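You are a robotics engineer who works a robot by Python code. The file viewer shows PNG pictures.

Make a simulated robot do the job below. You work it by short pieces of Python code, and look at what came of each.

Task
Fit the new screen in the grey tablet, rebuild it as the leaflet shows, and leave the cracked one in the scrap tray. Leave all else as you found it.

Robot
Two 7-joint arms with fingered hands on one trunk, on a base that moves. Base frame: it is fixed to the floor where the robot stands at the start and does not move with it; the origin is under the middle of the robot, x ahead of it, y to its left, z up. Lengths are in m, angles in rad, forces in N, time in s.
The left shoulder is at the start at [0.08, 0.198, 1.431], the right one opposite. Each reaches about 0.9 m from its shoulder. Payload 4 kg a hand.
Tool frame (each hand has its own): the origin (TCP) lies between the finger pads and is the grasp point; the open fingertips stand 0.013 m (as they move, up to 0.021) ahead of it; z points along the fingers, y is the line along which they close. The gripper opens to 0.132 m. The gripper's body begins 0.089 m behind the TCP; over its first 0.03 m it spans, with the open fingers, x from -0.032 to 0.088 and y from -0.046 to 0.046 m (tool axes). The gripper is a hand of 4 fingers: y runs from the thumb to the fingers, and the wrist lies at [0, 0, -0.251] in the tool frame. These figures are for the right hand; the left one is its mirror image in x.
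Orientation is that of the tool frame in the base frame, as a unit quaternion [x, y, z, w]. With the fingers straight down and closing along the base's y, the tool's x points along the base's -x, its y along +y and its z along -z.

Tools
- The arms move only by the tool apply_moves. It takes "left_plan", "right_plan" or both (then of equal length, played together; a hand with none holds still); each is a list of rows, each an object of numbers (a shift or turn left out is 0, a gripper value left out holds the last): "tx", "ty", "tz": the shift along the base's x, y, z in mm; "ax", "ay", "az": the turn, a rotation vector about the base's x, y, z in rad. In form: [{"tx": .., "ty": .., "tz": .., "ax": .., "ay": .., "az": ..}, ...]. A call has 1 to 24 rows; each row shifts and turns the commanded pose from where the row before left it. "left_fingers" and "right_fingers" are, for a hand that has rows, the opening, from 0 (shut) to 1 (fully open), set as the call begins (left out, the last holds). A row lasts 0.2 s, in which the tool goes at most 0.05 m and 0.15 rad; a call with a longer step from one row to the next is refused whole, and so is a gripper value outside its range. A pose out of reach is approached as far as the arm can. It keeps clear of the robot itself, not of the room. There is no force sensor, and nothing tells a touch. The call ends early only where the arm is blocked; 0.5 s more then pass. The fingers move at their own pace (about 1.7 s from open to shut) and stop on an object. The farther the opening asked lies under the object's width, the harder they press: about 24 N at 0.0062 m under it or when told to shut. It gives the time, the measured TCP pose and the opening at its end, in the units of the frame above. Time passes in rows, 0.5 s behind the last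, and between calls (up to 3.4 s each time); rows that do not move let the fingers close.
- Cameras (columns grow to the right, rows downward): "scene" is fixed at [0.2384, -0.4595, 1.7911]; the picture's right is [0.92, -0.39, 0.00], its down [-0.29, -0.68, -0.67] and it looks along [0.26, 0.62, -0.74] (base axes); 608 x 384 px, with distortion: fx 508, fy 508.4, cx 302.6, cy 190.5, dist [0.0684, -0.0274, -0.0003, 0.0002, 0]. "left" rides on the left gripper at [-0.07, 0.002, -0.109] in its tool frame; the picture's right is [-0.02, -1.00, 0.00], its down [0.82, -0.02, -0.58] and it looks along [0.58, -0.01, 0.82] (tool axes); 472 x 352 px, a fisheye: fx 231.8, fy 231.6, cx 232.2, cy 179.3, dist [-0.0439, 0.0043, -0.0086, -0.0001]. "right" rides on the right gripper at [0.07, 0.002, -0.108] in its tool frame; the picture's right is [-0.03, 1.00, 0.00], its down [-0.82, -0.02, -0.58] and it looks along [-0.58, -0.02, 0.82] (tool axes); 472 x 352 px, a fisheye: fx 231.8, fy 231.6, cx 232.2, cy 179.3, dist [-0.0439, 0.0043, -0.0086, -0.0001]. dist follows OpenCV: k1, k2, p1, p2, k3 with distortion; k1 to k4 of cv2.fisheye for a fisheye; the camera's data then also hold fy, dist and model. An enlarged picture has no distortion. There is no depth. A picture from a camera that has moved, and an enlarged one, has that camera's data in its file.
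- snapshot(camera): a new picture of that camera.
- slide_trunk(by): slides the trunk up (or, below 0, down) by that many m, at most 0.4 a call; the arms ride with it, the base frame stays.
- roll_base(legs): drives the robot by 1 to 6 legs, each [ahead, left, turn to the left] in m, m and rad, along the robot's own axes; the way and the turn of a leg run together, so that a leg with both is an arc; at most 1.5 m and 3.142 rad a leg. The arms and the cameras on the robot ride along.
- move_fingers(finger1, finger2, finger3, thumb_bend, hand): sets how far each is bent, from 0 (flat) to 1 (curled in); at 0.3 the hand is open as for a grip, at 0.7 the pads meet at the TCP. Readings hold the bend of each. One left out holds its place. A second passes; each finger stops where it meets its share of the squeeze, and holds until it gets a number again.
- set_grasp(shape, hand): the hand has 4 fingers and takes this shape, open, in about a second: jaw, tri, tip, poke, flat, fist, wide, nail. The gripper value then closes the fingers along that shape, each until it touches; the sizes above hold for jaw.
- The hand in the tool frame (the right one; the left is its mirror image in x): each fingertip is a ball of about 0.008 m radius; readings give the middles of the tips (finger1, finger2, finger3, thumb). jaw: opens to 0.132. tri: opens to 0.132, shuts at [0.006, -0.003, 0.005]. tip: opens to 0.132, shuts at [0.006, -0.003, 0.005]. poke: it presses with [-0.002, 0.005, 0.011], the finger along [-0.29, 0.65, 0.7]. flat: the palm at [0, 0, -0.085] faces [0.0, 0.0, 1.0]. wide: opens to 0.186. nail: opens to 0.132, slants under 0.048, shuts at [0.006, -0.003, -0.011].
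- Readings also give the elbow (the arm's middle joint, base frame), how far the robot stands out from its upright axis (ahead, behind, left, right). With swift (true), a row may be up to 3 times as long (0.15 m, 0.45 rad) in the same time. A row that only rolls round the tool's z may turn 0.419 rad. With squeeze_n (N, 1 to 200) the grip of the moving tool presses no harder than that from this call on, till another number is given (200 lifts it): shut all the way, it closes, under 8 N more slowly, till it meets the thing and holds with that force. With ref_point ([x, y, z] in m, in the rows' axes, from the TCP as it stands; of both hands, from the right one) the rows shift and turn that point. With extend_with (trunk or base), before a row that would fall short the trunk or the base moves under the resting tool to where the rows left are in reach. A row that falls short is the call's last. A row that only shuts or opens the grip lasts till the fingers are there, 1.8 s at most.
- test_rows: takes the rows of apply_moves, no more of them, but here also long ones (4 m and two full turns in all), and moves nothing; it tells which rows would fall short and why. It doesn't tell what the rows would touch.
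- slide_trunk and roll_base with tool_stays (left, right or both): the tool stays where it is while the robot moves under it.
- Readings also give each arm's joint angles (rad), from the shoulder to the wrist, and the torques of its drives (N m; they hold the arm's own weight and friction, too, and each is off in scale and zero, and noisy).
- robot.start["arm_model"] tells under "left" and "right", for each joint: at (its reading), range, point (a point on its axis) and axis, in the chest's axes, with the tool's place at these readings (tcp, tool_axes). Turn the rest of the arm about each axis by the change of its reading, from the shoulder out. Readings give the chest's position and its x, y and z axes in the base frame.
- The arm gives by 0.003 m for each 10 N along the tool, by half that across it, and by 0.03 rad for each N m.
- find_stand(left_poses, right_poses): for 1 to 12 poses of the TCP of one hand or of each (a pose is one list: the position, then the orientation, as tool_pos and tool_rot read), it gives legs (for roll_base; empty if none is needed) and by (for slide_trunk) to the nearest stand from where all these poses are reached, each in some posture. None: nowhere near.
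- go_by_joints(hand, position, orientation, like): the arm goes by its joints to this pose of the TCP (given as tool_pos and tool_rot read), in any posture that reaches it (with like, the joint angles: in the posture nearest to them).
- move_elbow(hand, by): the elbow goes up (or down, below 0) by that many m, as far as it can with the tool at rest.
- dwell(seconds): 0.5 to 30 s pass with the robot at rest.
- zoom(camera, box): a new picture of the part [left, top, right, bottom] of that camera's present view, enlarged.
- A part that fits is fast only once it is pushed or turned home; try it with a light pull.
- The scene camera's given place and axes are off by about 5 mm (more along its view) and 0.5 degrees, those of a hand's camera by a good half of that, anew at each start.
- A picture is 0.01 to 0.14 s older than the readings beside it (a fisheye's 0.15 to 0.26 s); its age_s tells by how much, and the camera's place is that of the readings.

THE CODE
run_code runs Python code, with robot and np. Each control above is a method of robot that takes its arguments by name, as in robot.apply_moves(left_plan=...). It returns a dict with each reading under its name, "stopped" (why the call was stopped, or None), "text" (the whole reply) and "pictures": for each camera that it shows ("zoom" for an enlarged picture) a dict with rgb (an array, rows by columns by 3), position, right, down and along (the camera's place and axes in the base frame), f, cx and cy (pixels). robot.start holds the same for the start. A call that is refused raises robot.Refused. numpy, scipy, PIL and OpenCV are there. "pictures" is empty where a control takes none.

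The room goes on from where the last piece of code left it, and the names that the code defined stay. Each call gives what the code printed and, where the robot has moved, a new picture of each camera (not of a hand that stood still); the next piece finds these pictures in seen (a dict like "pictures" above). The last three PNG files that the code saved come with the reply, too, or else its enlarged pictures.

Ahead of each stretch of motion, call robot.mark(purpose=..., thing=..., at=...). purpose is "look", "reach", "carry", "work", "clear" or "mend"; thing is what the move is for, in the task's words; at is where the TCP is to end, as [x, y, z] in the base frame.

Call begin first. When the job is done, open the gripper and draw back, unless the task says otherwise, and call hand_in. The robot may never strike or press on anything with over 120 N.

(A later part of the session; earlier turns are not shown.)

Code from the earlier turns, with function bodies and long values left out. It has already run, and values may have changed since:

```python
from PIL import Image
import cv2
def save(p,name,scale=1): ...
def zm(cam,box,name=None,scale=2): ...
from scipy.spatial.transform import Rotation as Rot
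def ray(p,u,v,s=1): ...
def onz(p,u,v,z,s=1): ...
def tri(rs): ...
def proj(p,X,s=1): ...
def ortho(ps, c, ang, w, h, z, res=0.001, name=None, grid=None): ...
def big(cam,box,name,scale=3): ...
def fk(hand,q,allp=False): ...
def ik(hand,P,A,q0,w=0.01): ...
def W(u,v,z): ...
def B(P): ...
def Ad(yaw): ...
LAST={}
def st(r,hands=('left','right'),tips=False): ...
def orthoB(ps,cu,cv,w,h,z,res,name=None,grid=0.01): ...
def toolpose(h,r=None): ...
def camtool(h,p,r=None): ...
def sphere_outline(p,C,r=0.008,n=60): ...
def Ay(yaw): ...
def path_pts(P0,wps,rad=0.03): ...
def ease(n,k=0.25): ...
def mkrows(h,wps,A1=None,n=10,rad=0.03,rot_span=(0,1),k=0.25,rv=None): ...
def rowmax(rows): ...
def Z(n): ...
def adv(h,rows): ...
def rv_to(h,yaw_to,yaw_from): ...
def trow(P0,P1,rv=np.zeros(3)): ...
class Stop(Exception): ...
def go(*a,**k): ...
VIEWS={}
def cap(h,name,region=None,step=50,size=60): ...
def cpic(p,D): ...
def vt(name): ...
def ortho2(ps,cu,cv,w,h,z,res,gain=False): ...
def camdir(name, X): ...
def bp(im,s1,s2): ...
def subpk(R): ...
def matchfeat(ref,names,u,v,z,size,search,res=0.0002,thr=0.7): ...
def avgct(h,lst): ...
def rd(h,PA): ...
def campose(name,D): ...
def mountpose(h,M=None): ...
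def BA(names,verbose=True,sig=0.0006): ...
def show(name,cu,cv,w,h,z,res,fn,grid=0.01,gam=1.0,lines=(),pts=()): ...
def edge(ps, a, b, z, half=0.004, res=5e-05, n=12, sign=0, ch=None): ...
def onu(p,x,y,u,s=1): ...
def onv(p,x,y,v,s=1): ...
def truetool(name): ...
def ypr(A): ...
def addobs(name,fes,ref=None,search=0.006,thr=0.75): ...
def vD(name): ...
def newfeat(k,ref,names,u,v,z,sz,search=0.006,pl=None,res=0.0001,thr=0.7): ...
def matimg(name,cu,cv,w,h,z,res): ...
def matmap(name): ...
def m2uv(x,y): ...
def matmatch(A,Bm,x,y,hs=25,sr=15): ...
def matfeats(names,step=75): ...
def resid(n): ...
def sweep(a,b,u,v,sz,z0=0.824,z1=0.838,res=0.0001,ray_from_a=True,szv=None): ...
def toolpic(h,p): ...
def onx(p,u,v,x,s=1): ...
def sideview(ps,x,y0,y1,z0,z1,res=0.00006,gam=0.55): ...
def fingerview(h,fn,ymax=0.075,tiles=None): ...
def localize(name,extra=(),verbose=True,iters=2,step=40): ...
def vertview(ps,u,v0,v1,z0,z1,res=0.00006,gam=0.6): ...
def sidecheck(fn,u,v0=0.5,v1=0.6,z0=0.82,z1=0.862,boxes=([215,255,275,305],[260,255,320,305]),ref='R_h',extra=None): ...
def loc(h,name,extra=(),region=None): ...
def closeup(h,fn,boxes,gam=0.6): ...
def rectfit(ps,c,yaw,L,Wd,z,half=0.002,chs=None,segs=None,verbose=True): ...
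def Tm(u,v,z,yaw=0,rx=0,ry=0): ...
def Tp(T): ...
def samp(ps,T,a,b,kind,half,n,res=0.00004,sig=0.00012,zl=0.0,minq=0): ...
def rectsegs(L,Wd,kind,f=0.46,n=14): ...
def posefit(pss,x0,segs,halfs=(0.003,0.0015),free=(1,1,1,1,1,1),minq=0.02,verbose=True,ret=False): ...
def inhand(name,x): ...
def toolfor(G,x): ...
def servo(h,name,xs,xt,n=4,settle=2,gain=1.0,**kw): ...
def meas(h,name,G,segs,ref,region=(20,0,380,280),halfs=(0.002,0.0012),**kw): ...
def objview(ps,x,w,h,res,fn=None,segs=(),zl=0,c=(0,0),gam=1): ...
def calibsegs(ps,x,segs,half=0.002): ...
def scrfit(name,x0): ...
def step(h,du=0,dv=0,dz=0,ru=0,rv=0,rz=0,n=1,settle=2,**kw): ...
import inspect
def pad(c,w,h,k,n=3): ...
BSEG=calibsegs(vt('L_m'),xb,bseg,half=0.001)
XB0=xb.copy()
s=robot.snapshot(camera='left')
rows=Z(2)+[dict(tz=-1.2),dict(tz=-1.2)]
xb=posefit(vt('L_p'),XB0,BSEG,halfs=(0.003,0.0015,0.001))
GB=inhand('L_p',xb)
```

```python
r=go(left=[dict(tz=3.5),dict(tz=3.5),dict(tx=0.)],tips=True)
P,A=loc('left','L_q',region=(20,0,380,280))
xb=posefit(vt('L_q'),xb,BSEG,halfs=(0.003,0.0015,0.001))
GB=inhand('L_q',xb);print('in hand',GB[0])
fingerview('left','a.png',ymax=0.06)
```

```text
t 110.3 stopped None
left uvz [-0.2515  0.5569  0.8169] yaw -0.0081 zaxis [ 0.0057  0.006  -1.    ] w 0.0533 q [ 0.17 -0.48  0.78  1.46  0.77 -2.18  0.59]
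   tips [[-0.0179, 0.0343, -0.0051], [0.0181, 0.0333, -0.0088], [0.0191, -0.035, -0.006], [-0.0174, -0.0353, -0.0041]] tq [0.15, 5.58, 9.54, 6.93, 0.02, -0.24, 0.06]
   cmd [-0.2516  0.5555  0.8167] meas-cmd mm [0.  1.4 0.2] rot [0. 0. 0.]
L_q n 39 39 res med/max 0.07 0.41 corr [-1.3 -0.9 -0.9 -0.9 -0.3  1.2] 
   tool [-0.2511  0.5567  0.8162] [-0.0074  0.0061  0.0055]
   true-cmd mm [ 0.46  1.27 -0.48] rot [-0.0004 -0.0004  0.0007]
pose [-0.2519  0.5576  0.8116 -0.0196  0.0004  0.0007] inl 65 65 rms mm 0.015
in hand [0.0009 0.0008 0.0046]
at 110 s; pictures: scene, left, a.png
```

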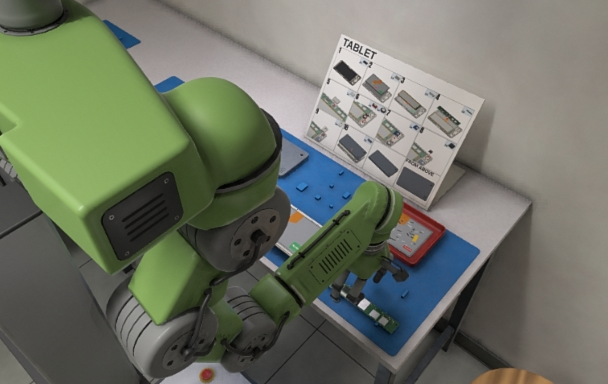

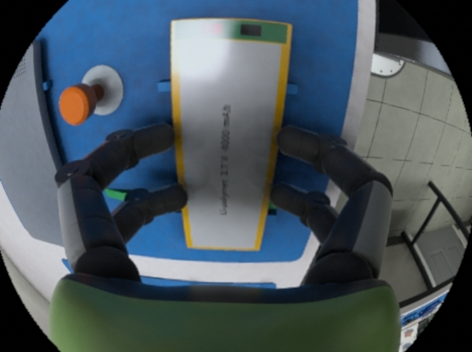

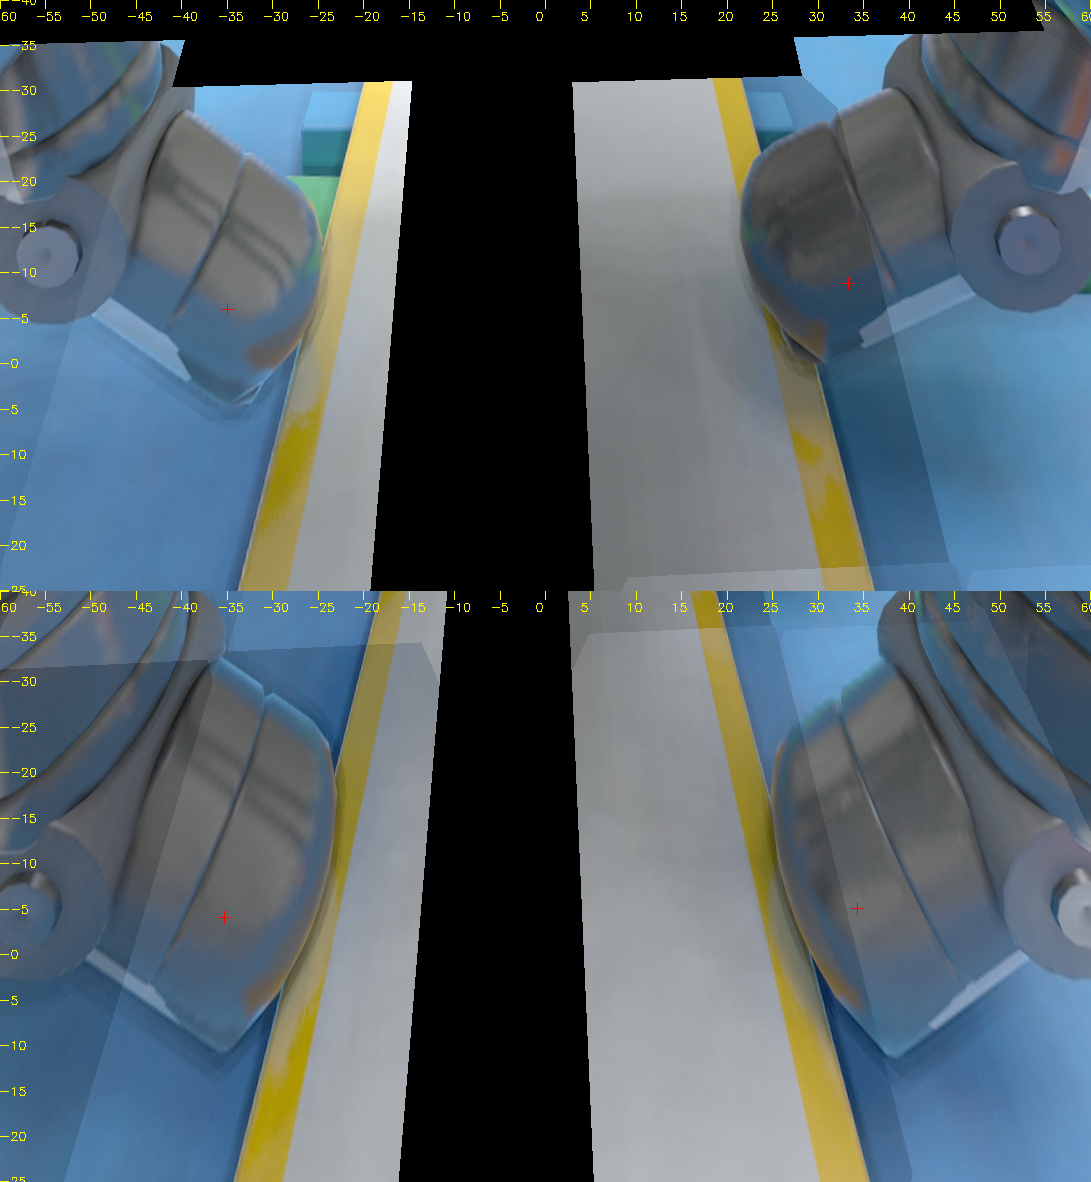

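```python
print(LAST['left_bend'],LAST['left_fingertips'],LAST['left_grip_width'])
ps=[toolpic('left',p) for p in [zm('left',[x,y,x+60,y+60]) for x in (110,160,255,305) for y in (110,160)]]
print([p.get('age_s') for p in ps])
ims=[]
for nm in ['L_m','L_n','L_o','L_i','L_q']:
    pp=[toolpic('left',p) for p in VIEWS[nm]['tiles']]
    im,f=sideview(pp,0.0135,-0.055,0.055,-0.025,0.015,0.00013); cv2.putText(im,nm,(400,60),0,1,(255,0,0),2); ims.append(im)
Image.fromarray(np.vstack(ims)).save('a.png')
```

```text
[0.56, 0.58, 0.56, 0.43] [[-0.0179, 0.0343, -0.0051], [0.0181, 0.0333, -0.0088], [0.0191, -0.035, -0.006], [-0.0174, -0.0353, -0.0041]] 0.0533
[0.189, 0.189, 0.189, 0.189, 0.189, 0.189, 0.189, 0.189]
at 110 s; pictures: a.png
```

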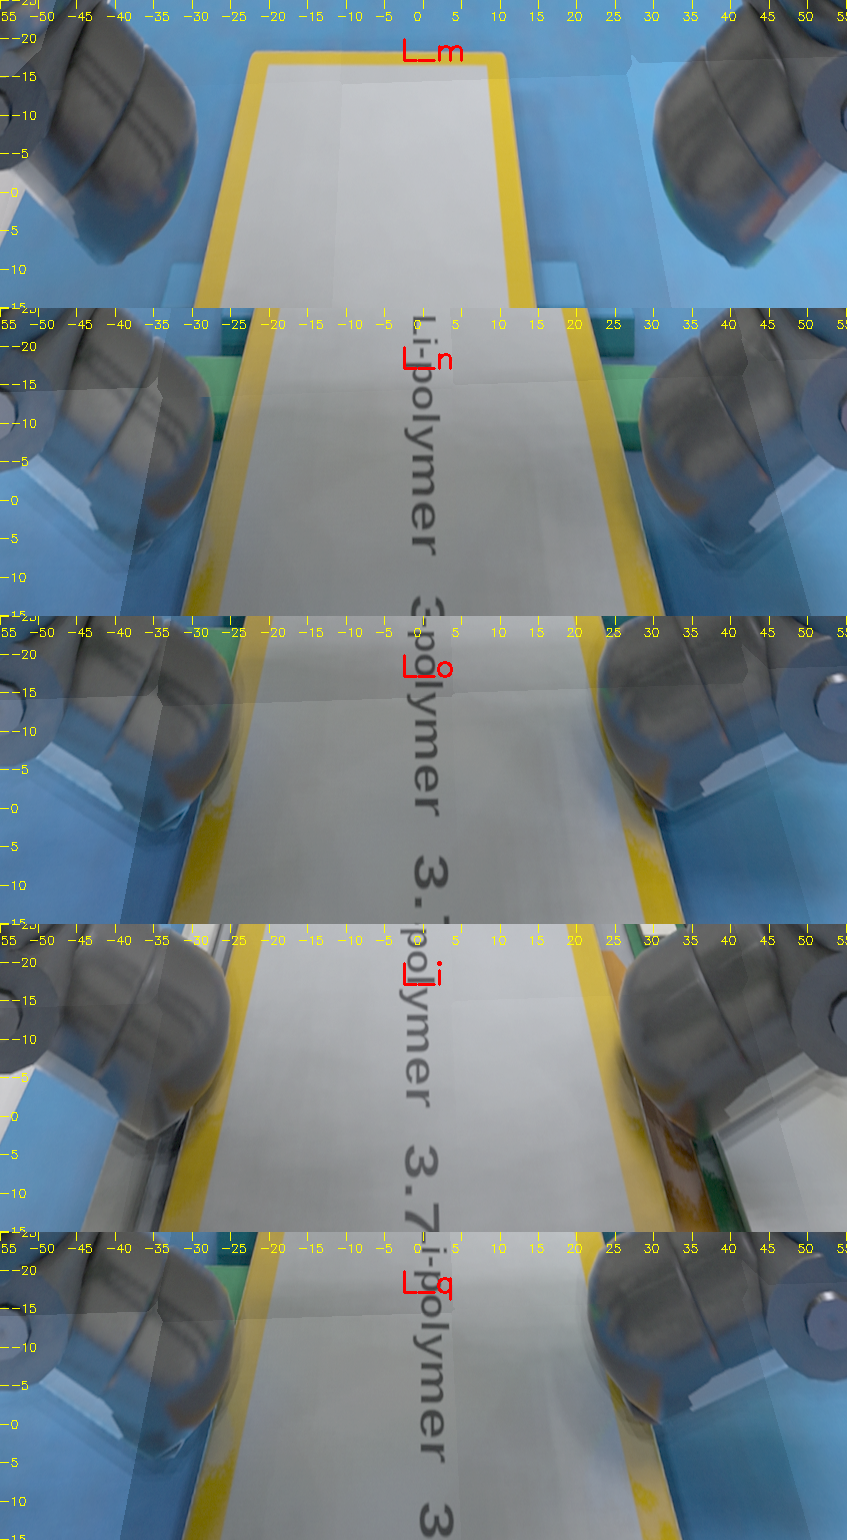

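```python
r=step('left',dv=1.0,n=1,settle=1,left_fingers=0.0558/0.132,tips=True)
print(LAST['left_bend'])
P,A=loc('left','L_q',region=(20,0,380,280))
xb=posefit(vt('L_q'),xb,BSEG,halfs=(0.002,0.001))
GB=inhand('L_q',xb);print('in hand',GB[0])
fingerview('left','a.png',ymax=0.06)
```

```text
t 111.0 stopped None
left uvz [-0.2509  0.5584  0.8166] yaw -0.0081 zaxis [ 0.0057  0.006  -1.    ] w 0.0551 q [ 0.17 -0.48  0.78  1.45  0.77 -2.18  0.59]
   tips [[-0.0179, 0.0343, -0.0051], [0.0176, 0.0357, -0.0064], [0.0191, -0.035, -0.006], [-0.0183, -0.0354, -0.0039]] tq [-0.27, 5.87, 9.3, 6.66, 0.0, -0.18, 0.03]
   cmd [-0.2516  0.5565  0.8167] meas-cmd mm [ 0.7  1.9 -0.1] rot [0. 0. 0.]
[0.56, 0.55, 0.56, 0.4]
L_q n 40 40 res med/max 0.07 0.48 corr [-0.2 -0.3 -0.1  0.7 -0.   0.3] 
   tool [-0.2512  0.5571  0.8163] [-0.0072  0.0055  0.0052]
   true-cmd mm [ 0.36  0.65 -0.45] rot [-0.0007  0.0001  0.0009]
pose [-0.2519  0.5576  0.8116 -0.0197  0.0006  0.0008] inl 66 66 rms mm 0.014
in hand [0.0007 0.0004 0.0046]
at 111 s; pictures: scene, a.png
```

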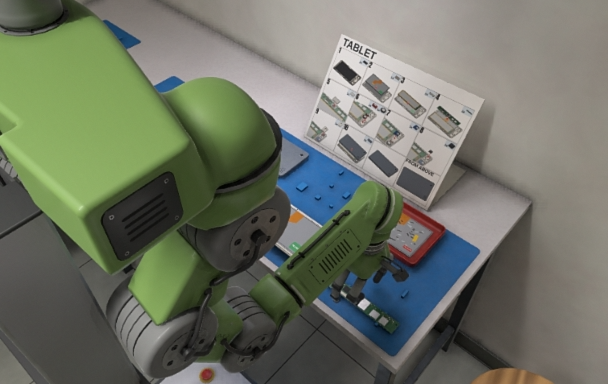

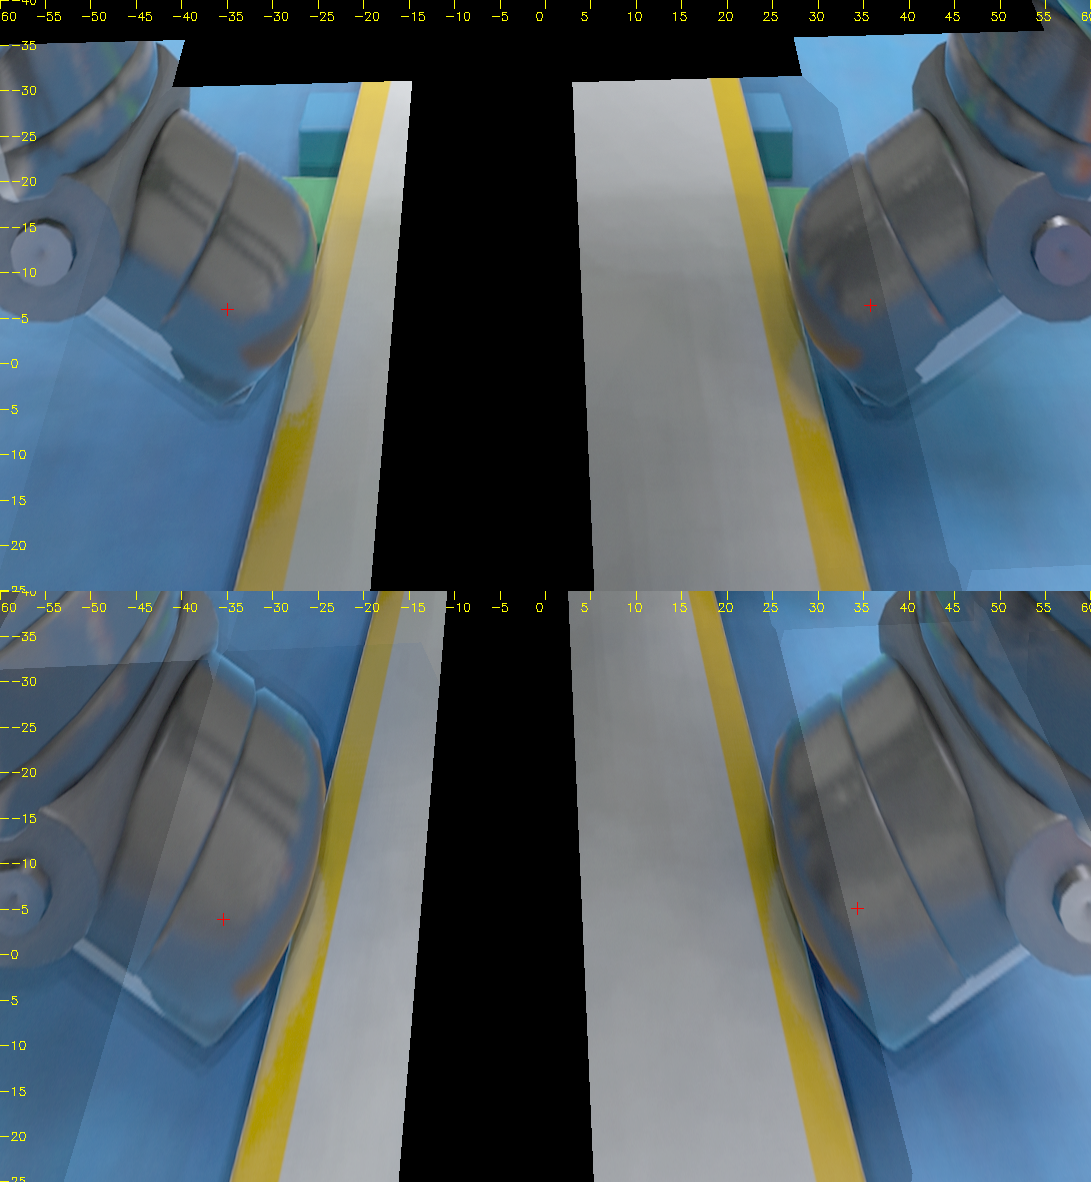

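```python
robot.mark(purpose='reach',thing='battery',at=[float(x) for x in W(-0.2514,0.5573,0.8115)])
r=step('left',dz=-7.5,n=2,settle=0,tips=True)
T=np.array(LAST['left_fingertips']); z=B(toolpose('left')[0])[2]
if z<0.8135 and np.abs(T[:,1]).min()>0.033:
    r=go(left=[dict(tz=-0.6),dict(tz=-0.6)]+Z(2),left_fingers=0.0,squeeze_n=7,tips=True)
P,A=loc('left','L_r',region=(20,0,380,280))
xb=posefit(vt('L_r'),xb,BSEG,halfs=(0.002,0.001))
GB=inhand('L_r',xb);print('in hand',GB[0])
fingerview('left','a.png',ymax=0.06)
```

```text
t 111.7 stopped None
left uvz [-0.2499  0.5576  0.8122] yaw -0.0081 zaxis [ 0.0057  0.006  -1.    ] w 0.0549 q [ 0.16 -0.47  0.77  1.45  0.76 -2.16  0.58]
   tips [[-0.0178, 0.0362, -0.0042], [0.0176, 0.0357, -0.0064], [0.0187, -0.0361, -0.0055], [-0.0172, -0.0356, -0.0064]] tq [-0.23, 4.87, 8.34, 5.32, 0.21, 0.05, 0.0]
   cmd [-0.2516  0.5565  0.8092] meas-cmd mm [1.7 1.1 3. ] rot [0. 0. 0.]
t 112.7 stopped None
left uvz [-0.2504  0.5578  0.8123] yaw -0.0092 zaxis [ 0.0036  0.0093 -0.9999] w 0.0544 q [ 0.17 -0.47  0.76  1.45  0.76 -2.16  0.57]
   tips [[-0.0183, 0.0339, -0.0057], [0.0179, 0.034, -0.0059], [0.018, -0.0342, -0.0057], [-0.0182, -0.034, -0.0072]] tq [0.36, 4.53, 7.37, 4.5, -0.21, -0.18, 0.09]
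   cmd [-0.2516  0.5565  0.808 ] meas-cmd mm [1.2 1.3 4.3] rot [ 0.0034  0.0021 -0.0011]
L_r n 41 41 res med/max 0.07 0.4 corr [ 0.7 -2.   1.6  0.6  0.3  0.5] 
   tool [-0.2508  0.5577  0.8113] [-0.0073  0.0046  0.0072]
   true-cmd mm [0.77 1.23 3.29] rot [0.0012 0.0011 0.0009]
pose [-0.252   0.5577  0.8116 -0.0193  0.0006  0.0004] inl 66 66 rms mm 0.02
in hand [ 0.0012 -0.     -0.0003]
at 113 s; pictures: scene, left, a.png
```

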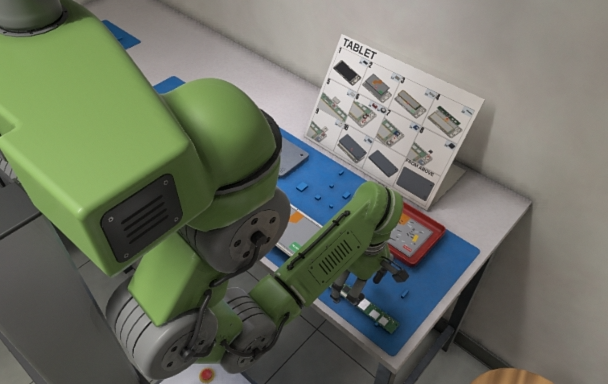

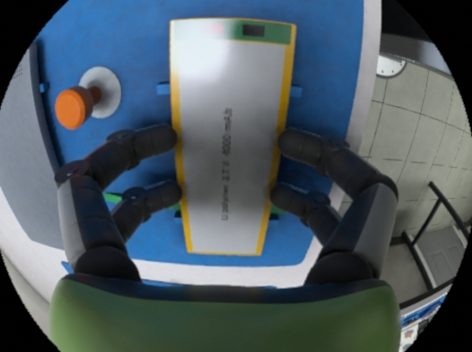

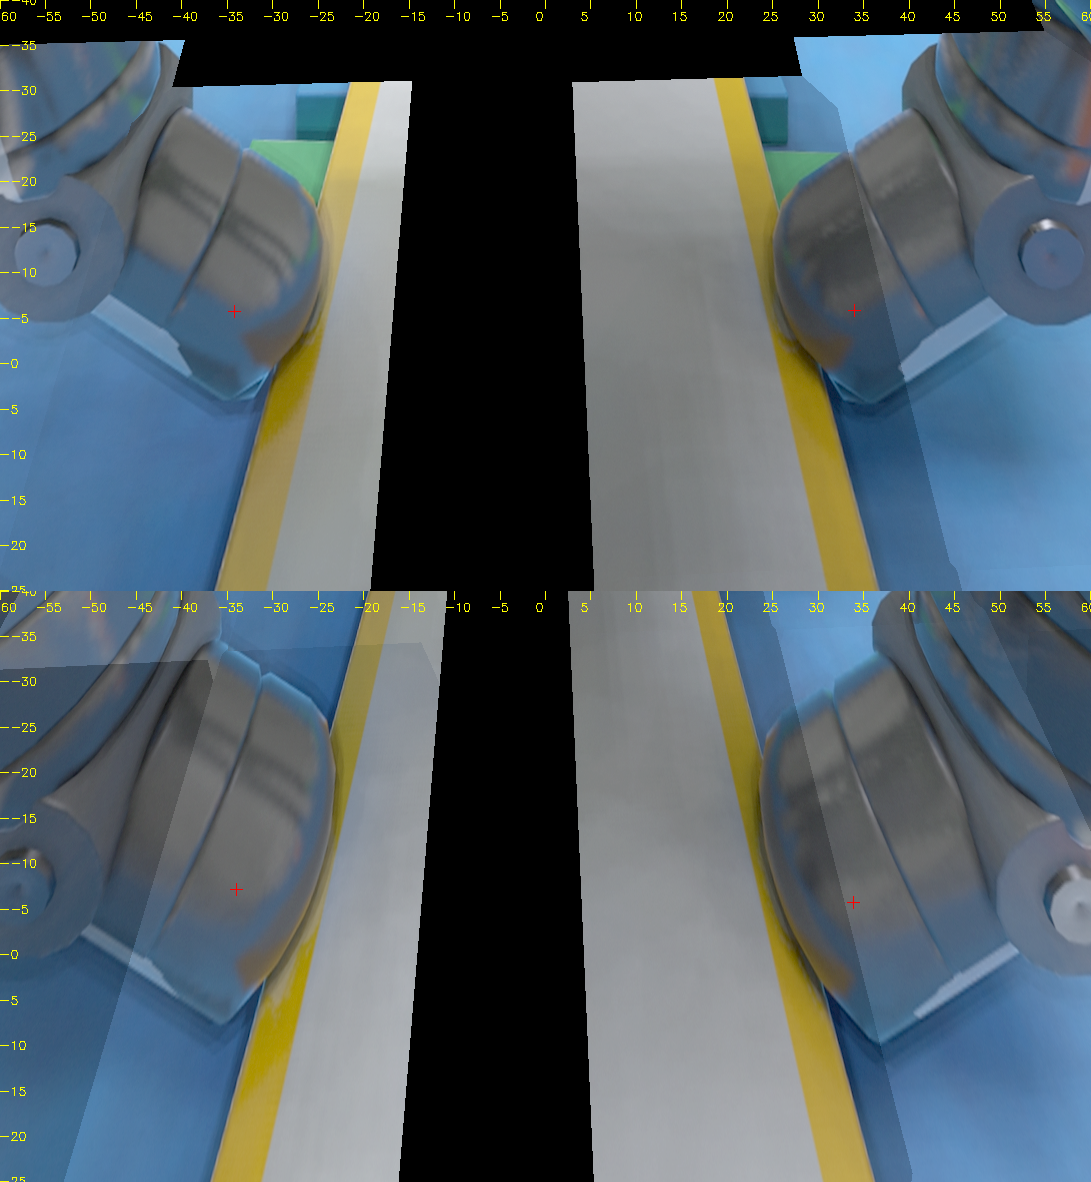

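```python
robot.mark(purpose='carry',thing='battery',at=[float(x) for x in W(-0.0195,0.5498,0.834)])
r=go(left=[dict(tz=3.),dict(tz=3.),dict(tz=4.),dict(tz=5.)]+Z(1),tips=True)
P,A=loc('left','L_s',region=(20,0,380,280))
x0=Tp((P+A@GB[0],A@GB[1]))
xb=posefit(vt('L_s'),x0,BSEG,halfs=(0.004,0.002,0.001))
GB=inhand('L_s',xb);print('in hand',GB[0])
fingerview('left','a.png',ymax=0.06)
```

```text
t 114.2 stopped None
left uvz [-0.251   0.5571  0.8228] yaw -0.0081 zaxis [ 0.0046  0.0077 -1.    ] w 0.0535 q [ 0.17 -0.48  0.8   1.45  0.78 -2.2   0.6 ]
   tips [[-0.0183, 0.0322, -0.0067], [0.018, 0.0329, -0.007], [0.0179, -0.0324, -0.0073], [-0.0179, -0.0321, -0.0081]] tq [0.12, 5.4, 9.95, 7.15, -0.02, -0.26, 0.0]
   cmd [-0.2516  0.5565  0.823 ] meas-cmd mm [ 0.5  0.6 -0.2] rot [0.0017 0.0011 0.    ]
L_s n 37 37 res med/max 0.05 0.27 corr [ 0.4  0.6  1.1  0.3 -0.1 -0.1] 
   tool [-0.2514  0.5577  0.8221] [-0.0073  0.005   0.005 ]
   true-cmd mm [ 0.11  1.26 -0.94] rot [-0.001   0.0006  0.0008]
pose [-0.2523  0.5583  0.82   -0.0148 -0.0124 -0.0155] inl 66 66 rms mm 0.019
in hand [0.0009 0.0006 0.0021]
at 114 s; pictures: scene, left, a.png
```

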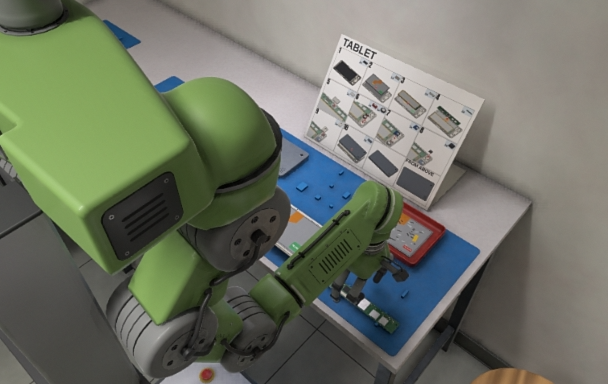

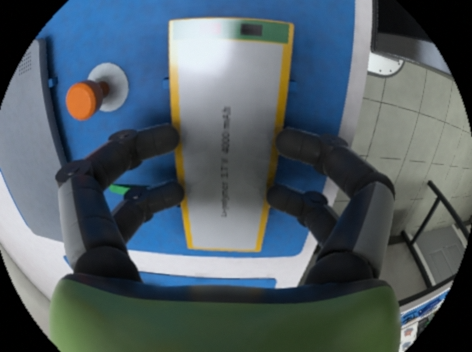

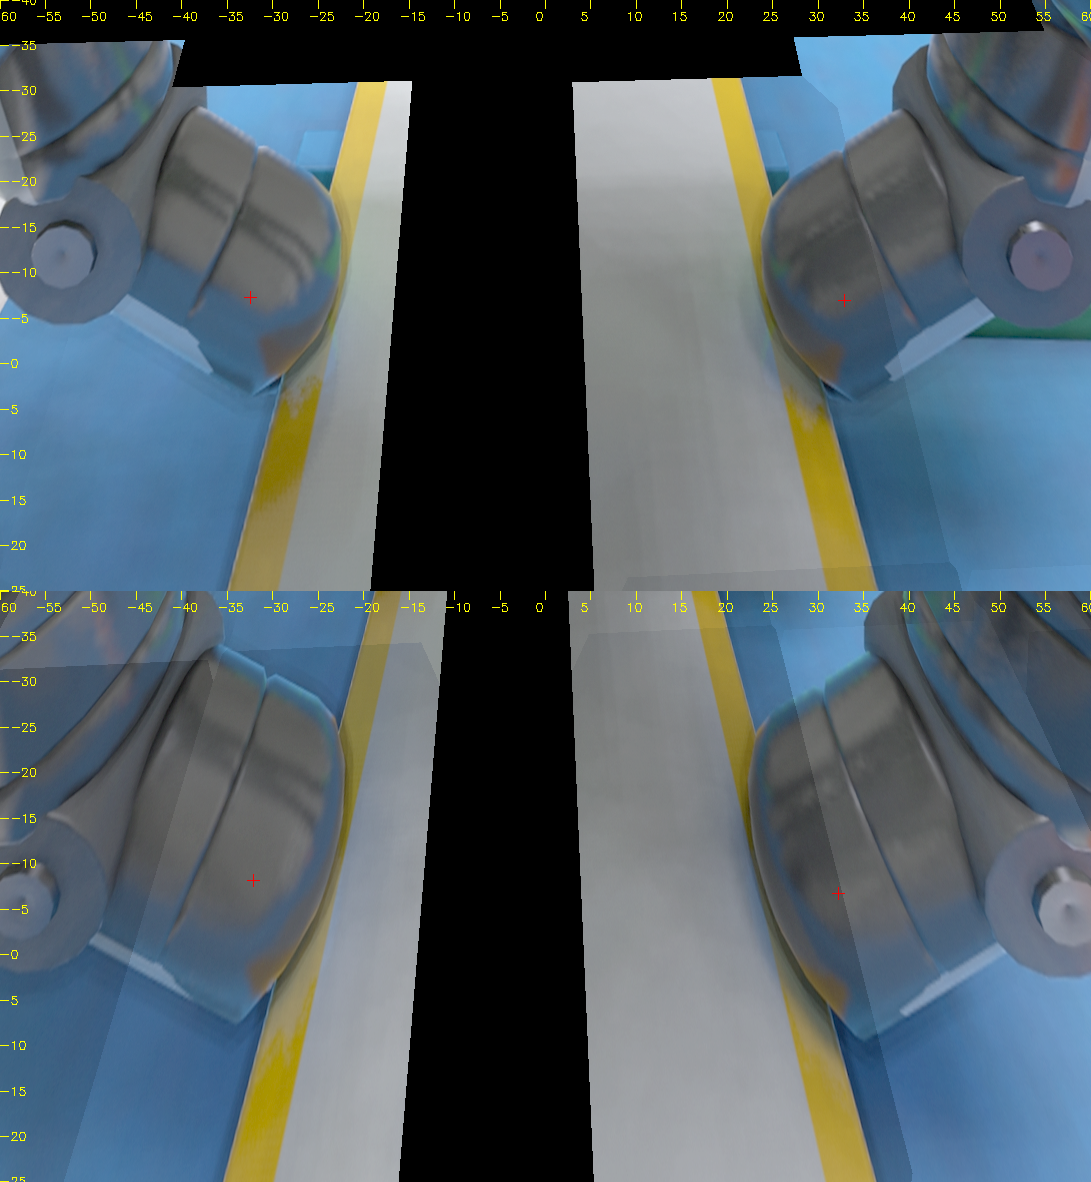

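```python
G0=GB
r=go(left=[dict(tz=1.5),dict(tz=1.5)]+Z(2),tips=True)
P,A=loc('left','L_t',region=(20,0,380,280))
x0=Tp((P+A@GB[0],A@GB[1]))
xb=posefit(vt('L_t'),x0,BSEG,halfs=(0.003,0.001))
GB=inhand('L_t',xb);print('in hand',GB[0]*1000,G0[0]*1000,Rot.from_matrix(GB[1]@G0[1].T).as_rotvec())
closeup('left','a.png',[[160,125,190,155],[270,125,300,155],[165,172,195,202],[258,172,288,202]],gam=0.5)
```

```text
t 115.5 stopped None
left uvz [-0.2513  0.5574  0.8257] yaw -0.0081 zaxis [ 0.0046  0.0077 -1.    ] w 0.0197 q [ 0.17 -0.49  0.81  1.46  0.79 -2.22  0.61]
   tips [[-0.0185, 0.0152, -0.0105], [0.0182, 0.015, -0.0111], [0.0179, -0.0155, -0.0119], [-0.0176, -0.0208, -0.0109]] tq [0.1, 5.82, 9.48, 6.7, 0.03, -0.22, 0.07]
   cmd [-0.2516  0.5565  0.826 ] meas-cmd mm [ 0.2  0.9 -0.3] rot [0.0017 0.0011 0.    ]
L_t n 36 36 res med/max 0.08 0.37 corr [-0.7 -1.1  0.9 -0.7 -0.3  0.8] 
   tool [-0.2513  0.5571  0.8255] [-0.0069  0.0051  0.0063]
   true-cmd mm [ 0.29  0.6  -0.48] rot [0.0004 0.0006 0.0013]
pose [-0.2501  0.5606  0.8116 -0.0912  0.0035  0.0034] inl 58 59 rms mm 0.023
in hand [-1.0527  3.4381 13.9257] [0.889  0.5681 2.0821] [-0.0151  0.0178  0.077 ]
at 116 s; pictures: scene, left, a.png
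```

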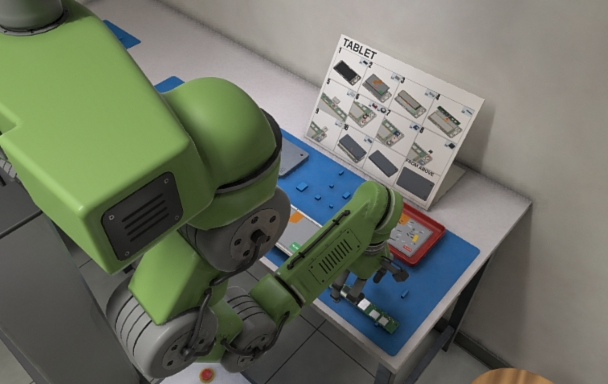

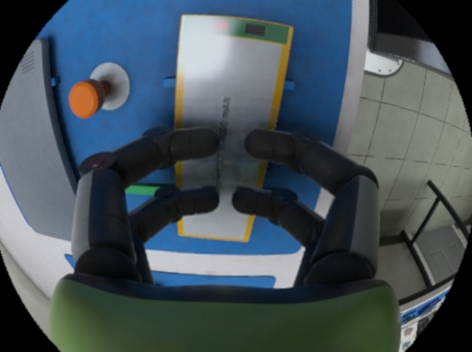

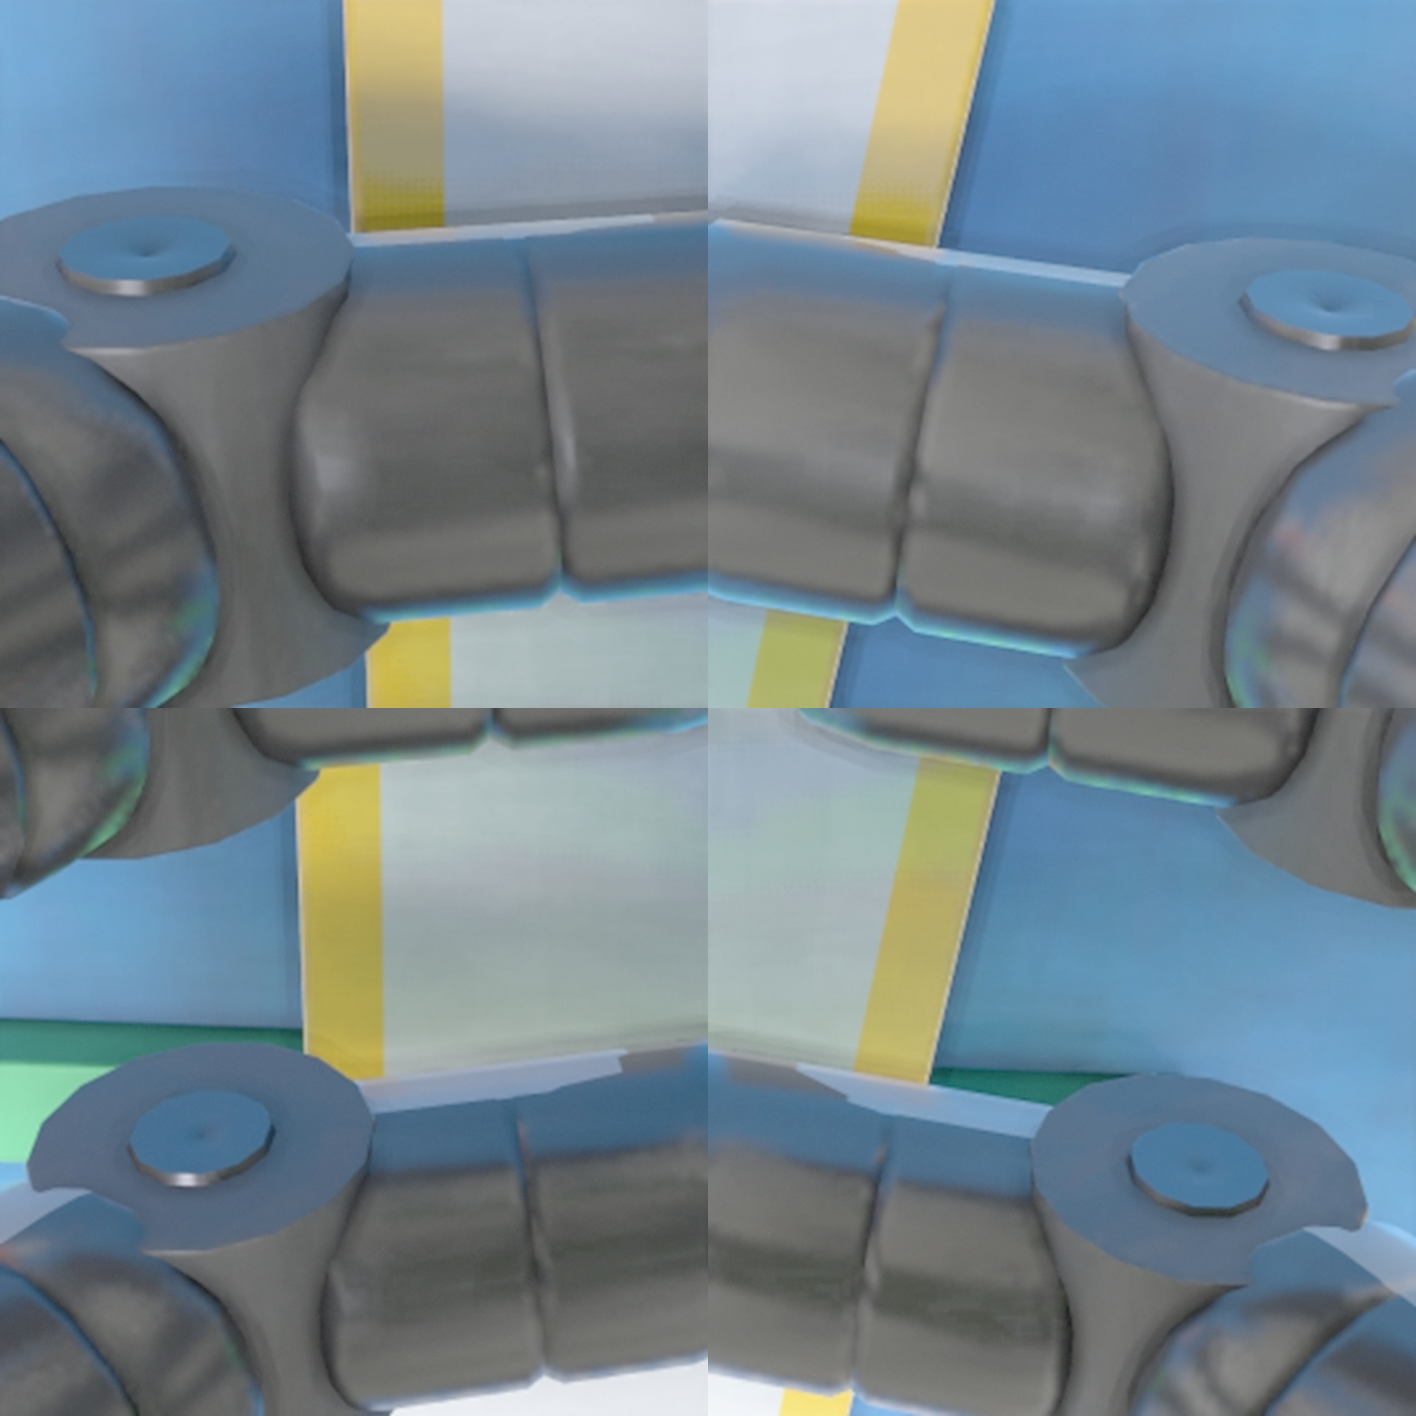

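```python
XB1=xb.copy()
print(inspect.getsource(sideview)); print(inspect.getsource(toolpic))
ims=[]
for nm in ['R_m','R_r','R_z']:
    print(nm,B(truetool(nm)[0]))
    pp=[toolpic('right',p) for p in VIEWS[nm]['tiles']]
    im,f=sideview(pp,-0.0135,-0.075,0.075,-0.02,0.025,0.00011); cv2.putText(im,nm,(600,60),0,1,(255,0,0),2); ims.append(im)
Image.fromarray(np.vstack(ims)).save('a.png')
ims=[]
for nm in ['L_c','L_d','L_g']:
    print(nm,B(truetool(nm)[0]))
    pp=[toolpic('left',p) for p in VIEWS[nm]['tiles']]
    im,f=sideview(pp,0.0135,-0.075,0.075,-0.02,0.025,0.00011); cv2.putText(im,nm,(600,60),0,1,(255,0,0),2); ims.append(im)
Image.fromarray(np.vstack(ims)).save('b.png')
for nm in VIEWS:
    if VIEWS[nm]['tool'] is not None: print(nm,B(VIEWS[nm]['tool'][0]),end='; ')
```

```text
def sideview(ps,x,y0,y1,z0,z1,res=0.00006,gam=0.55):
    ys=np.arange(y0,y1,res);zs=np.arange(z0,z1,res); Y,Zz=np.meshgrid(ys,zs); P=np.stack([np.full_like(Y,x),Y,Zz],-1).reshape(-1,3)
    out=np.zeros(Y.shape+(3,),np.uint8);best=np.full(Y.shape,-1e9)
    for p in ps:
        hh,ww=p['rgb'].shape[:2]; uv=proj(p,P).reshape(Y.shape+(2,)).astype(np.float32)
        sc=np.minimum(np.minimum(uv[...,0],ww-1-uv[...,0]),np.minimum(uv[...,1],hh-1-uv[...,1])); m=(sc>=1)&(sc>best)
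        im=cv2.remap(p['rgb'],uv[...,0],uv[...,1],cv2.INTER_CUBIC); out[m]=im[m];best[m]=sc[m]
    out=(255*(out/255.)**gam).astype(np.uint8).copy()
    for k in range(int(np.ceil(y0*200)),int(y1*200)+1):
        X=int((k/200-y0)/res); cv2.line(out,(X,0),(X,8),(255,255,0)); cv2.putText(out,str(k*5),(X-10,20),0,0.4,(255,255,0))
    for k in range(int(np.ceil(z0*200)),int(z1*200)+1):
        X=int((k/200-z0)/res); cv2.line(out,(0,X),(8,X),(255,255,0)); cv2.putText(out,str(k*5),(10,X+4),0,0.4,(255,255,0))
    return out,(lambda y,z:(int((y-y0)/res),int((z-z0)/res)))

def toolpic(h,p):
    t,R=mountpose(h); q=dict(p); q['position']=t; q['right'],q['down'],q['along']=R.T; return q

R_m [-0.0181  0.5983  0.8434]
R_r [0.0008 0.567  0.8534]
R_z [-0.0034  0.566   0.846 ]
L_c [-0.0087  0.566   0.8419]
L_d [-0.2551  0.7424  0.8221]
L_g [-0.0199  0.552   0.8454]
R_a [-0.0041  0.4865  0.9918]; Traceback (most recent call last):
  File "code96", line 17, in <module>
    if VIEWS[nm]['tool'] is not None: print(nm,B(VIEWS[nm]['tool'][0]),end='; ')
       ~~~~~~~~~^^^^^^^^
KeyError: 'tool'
at 116 s; pictures: a.png, b.png
```

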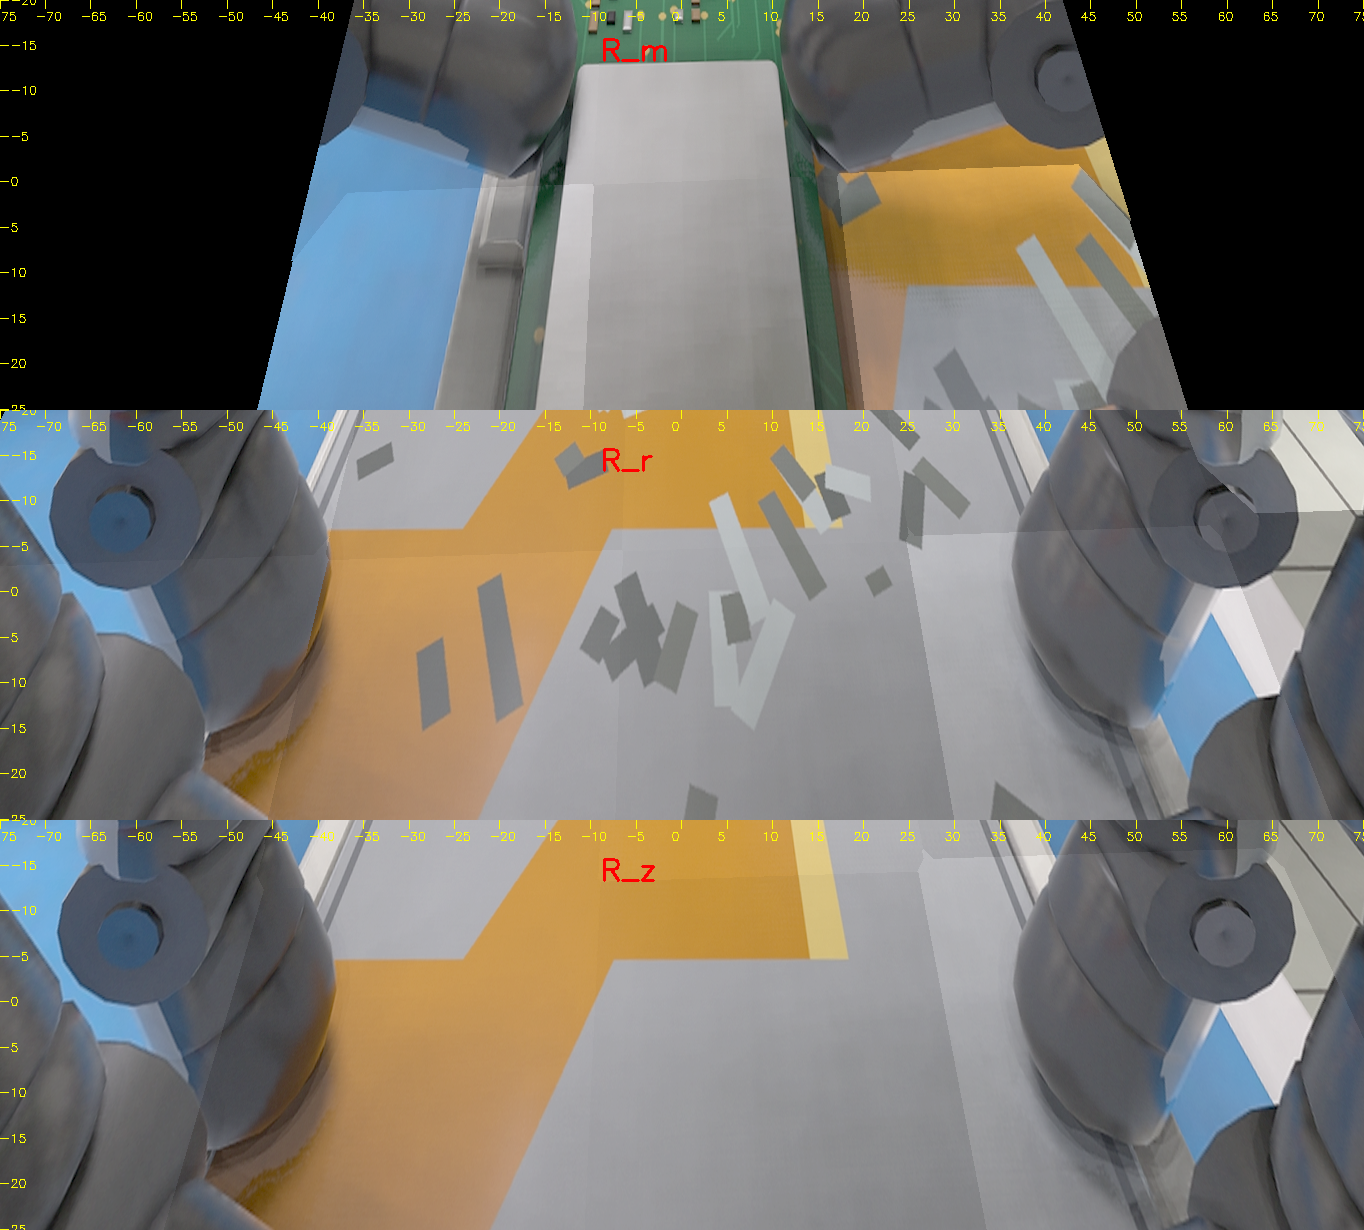

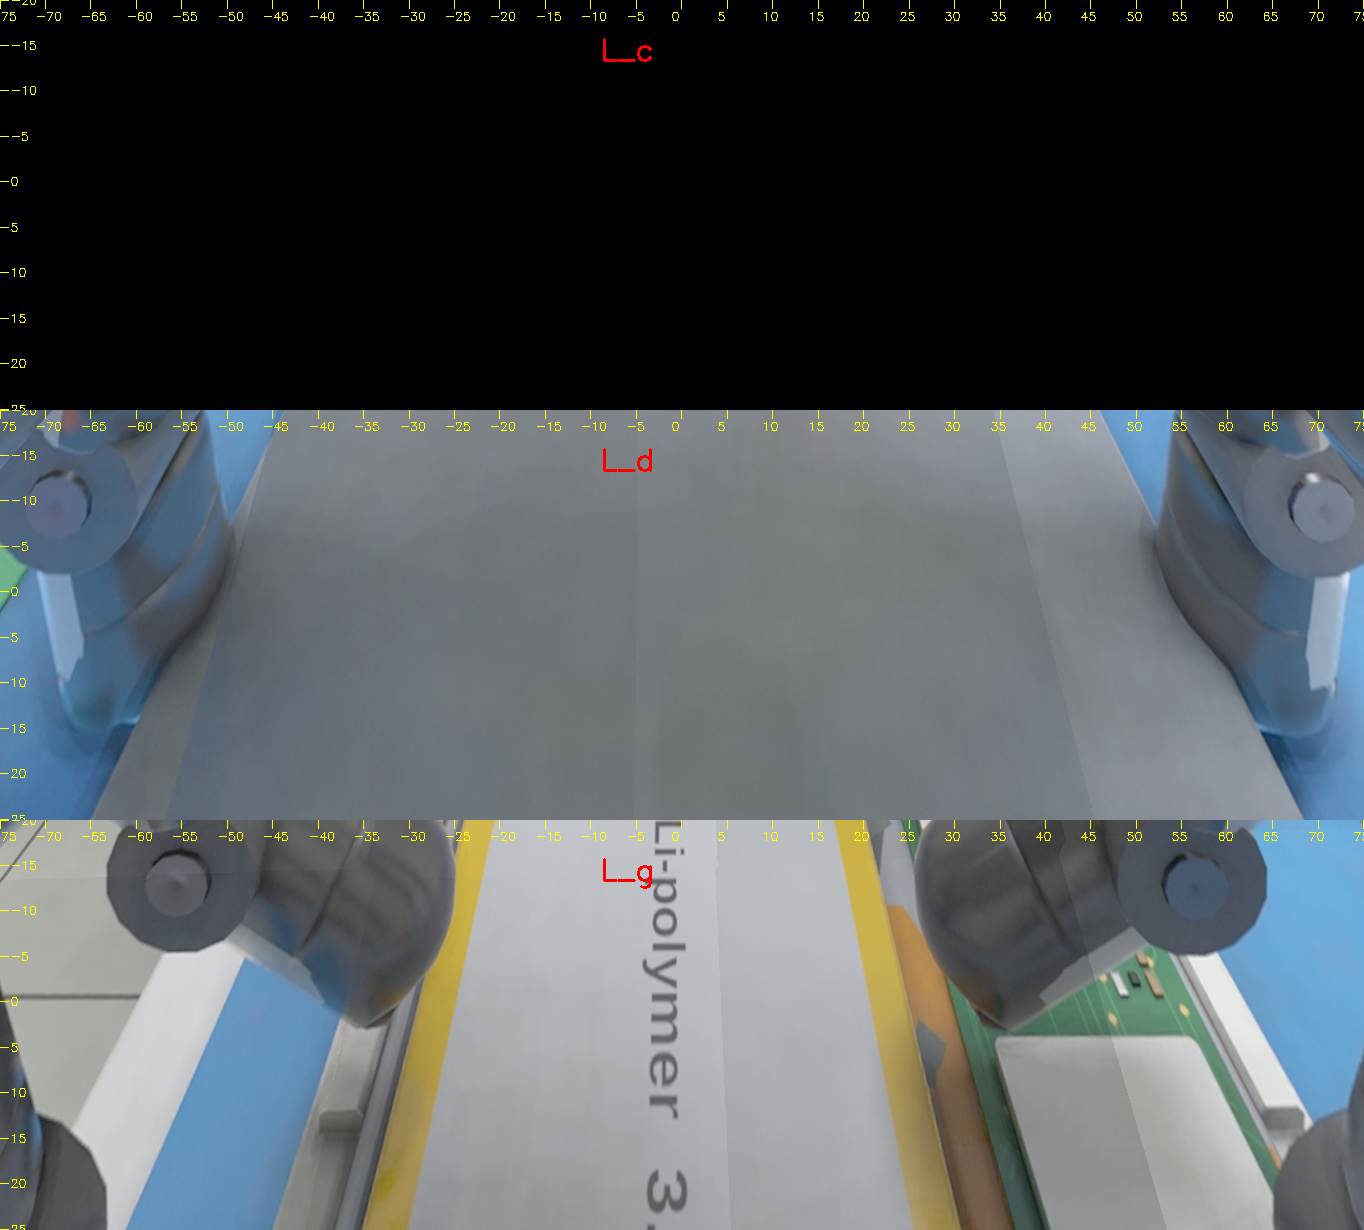

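```python
ims=[]
for nm in ['L_b','L_e','R_f','R_o','R_ab']:
    h=VIEWS[nm]['h']
    pp=[toolpic(h,p) for p in VIEWS[nm]['tiles']+[VIEWS[nm]['base']] if p.get('model')!='fisheye' or True]
    try:
        im,f=sideview(pp[:-1],-0.0135 if h=='right' else 0.0135,-0.095,0.095,-0.03,0.025,0.00016); cv2.putText(im,nm,(500,60),0,1,(255,0,0),2); ims.append(im)
    except Exception as e: print(nm,e)
Image.fromarray(np.vstack(ims)).save('a.png')
ims=[VIEWS[n]['base']['rgb'] for n in ['L_a','L_b','L_d','R_f','R_n','R_o','R_p','R_q','R_r']]
Image.fromarray(np.vstack([np.hstack(ims[i:i+3]) for i in (0,3,6)])).save('b.png')
```

```text
at 116 s; pictures: a.png, b.png
```

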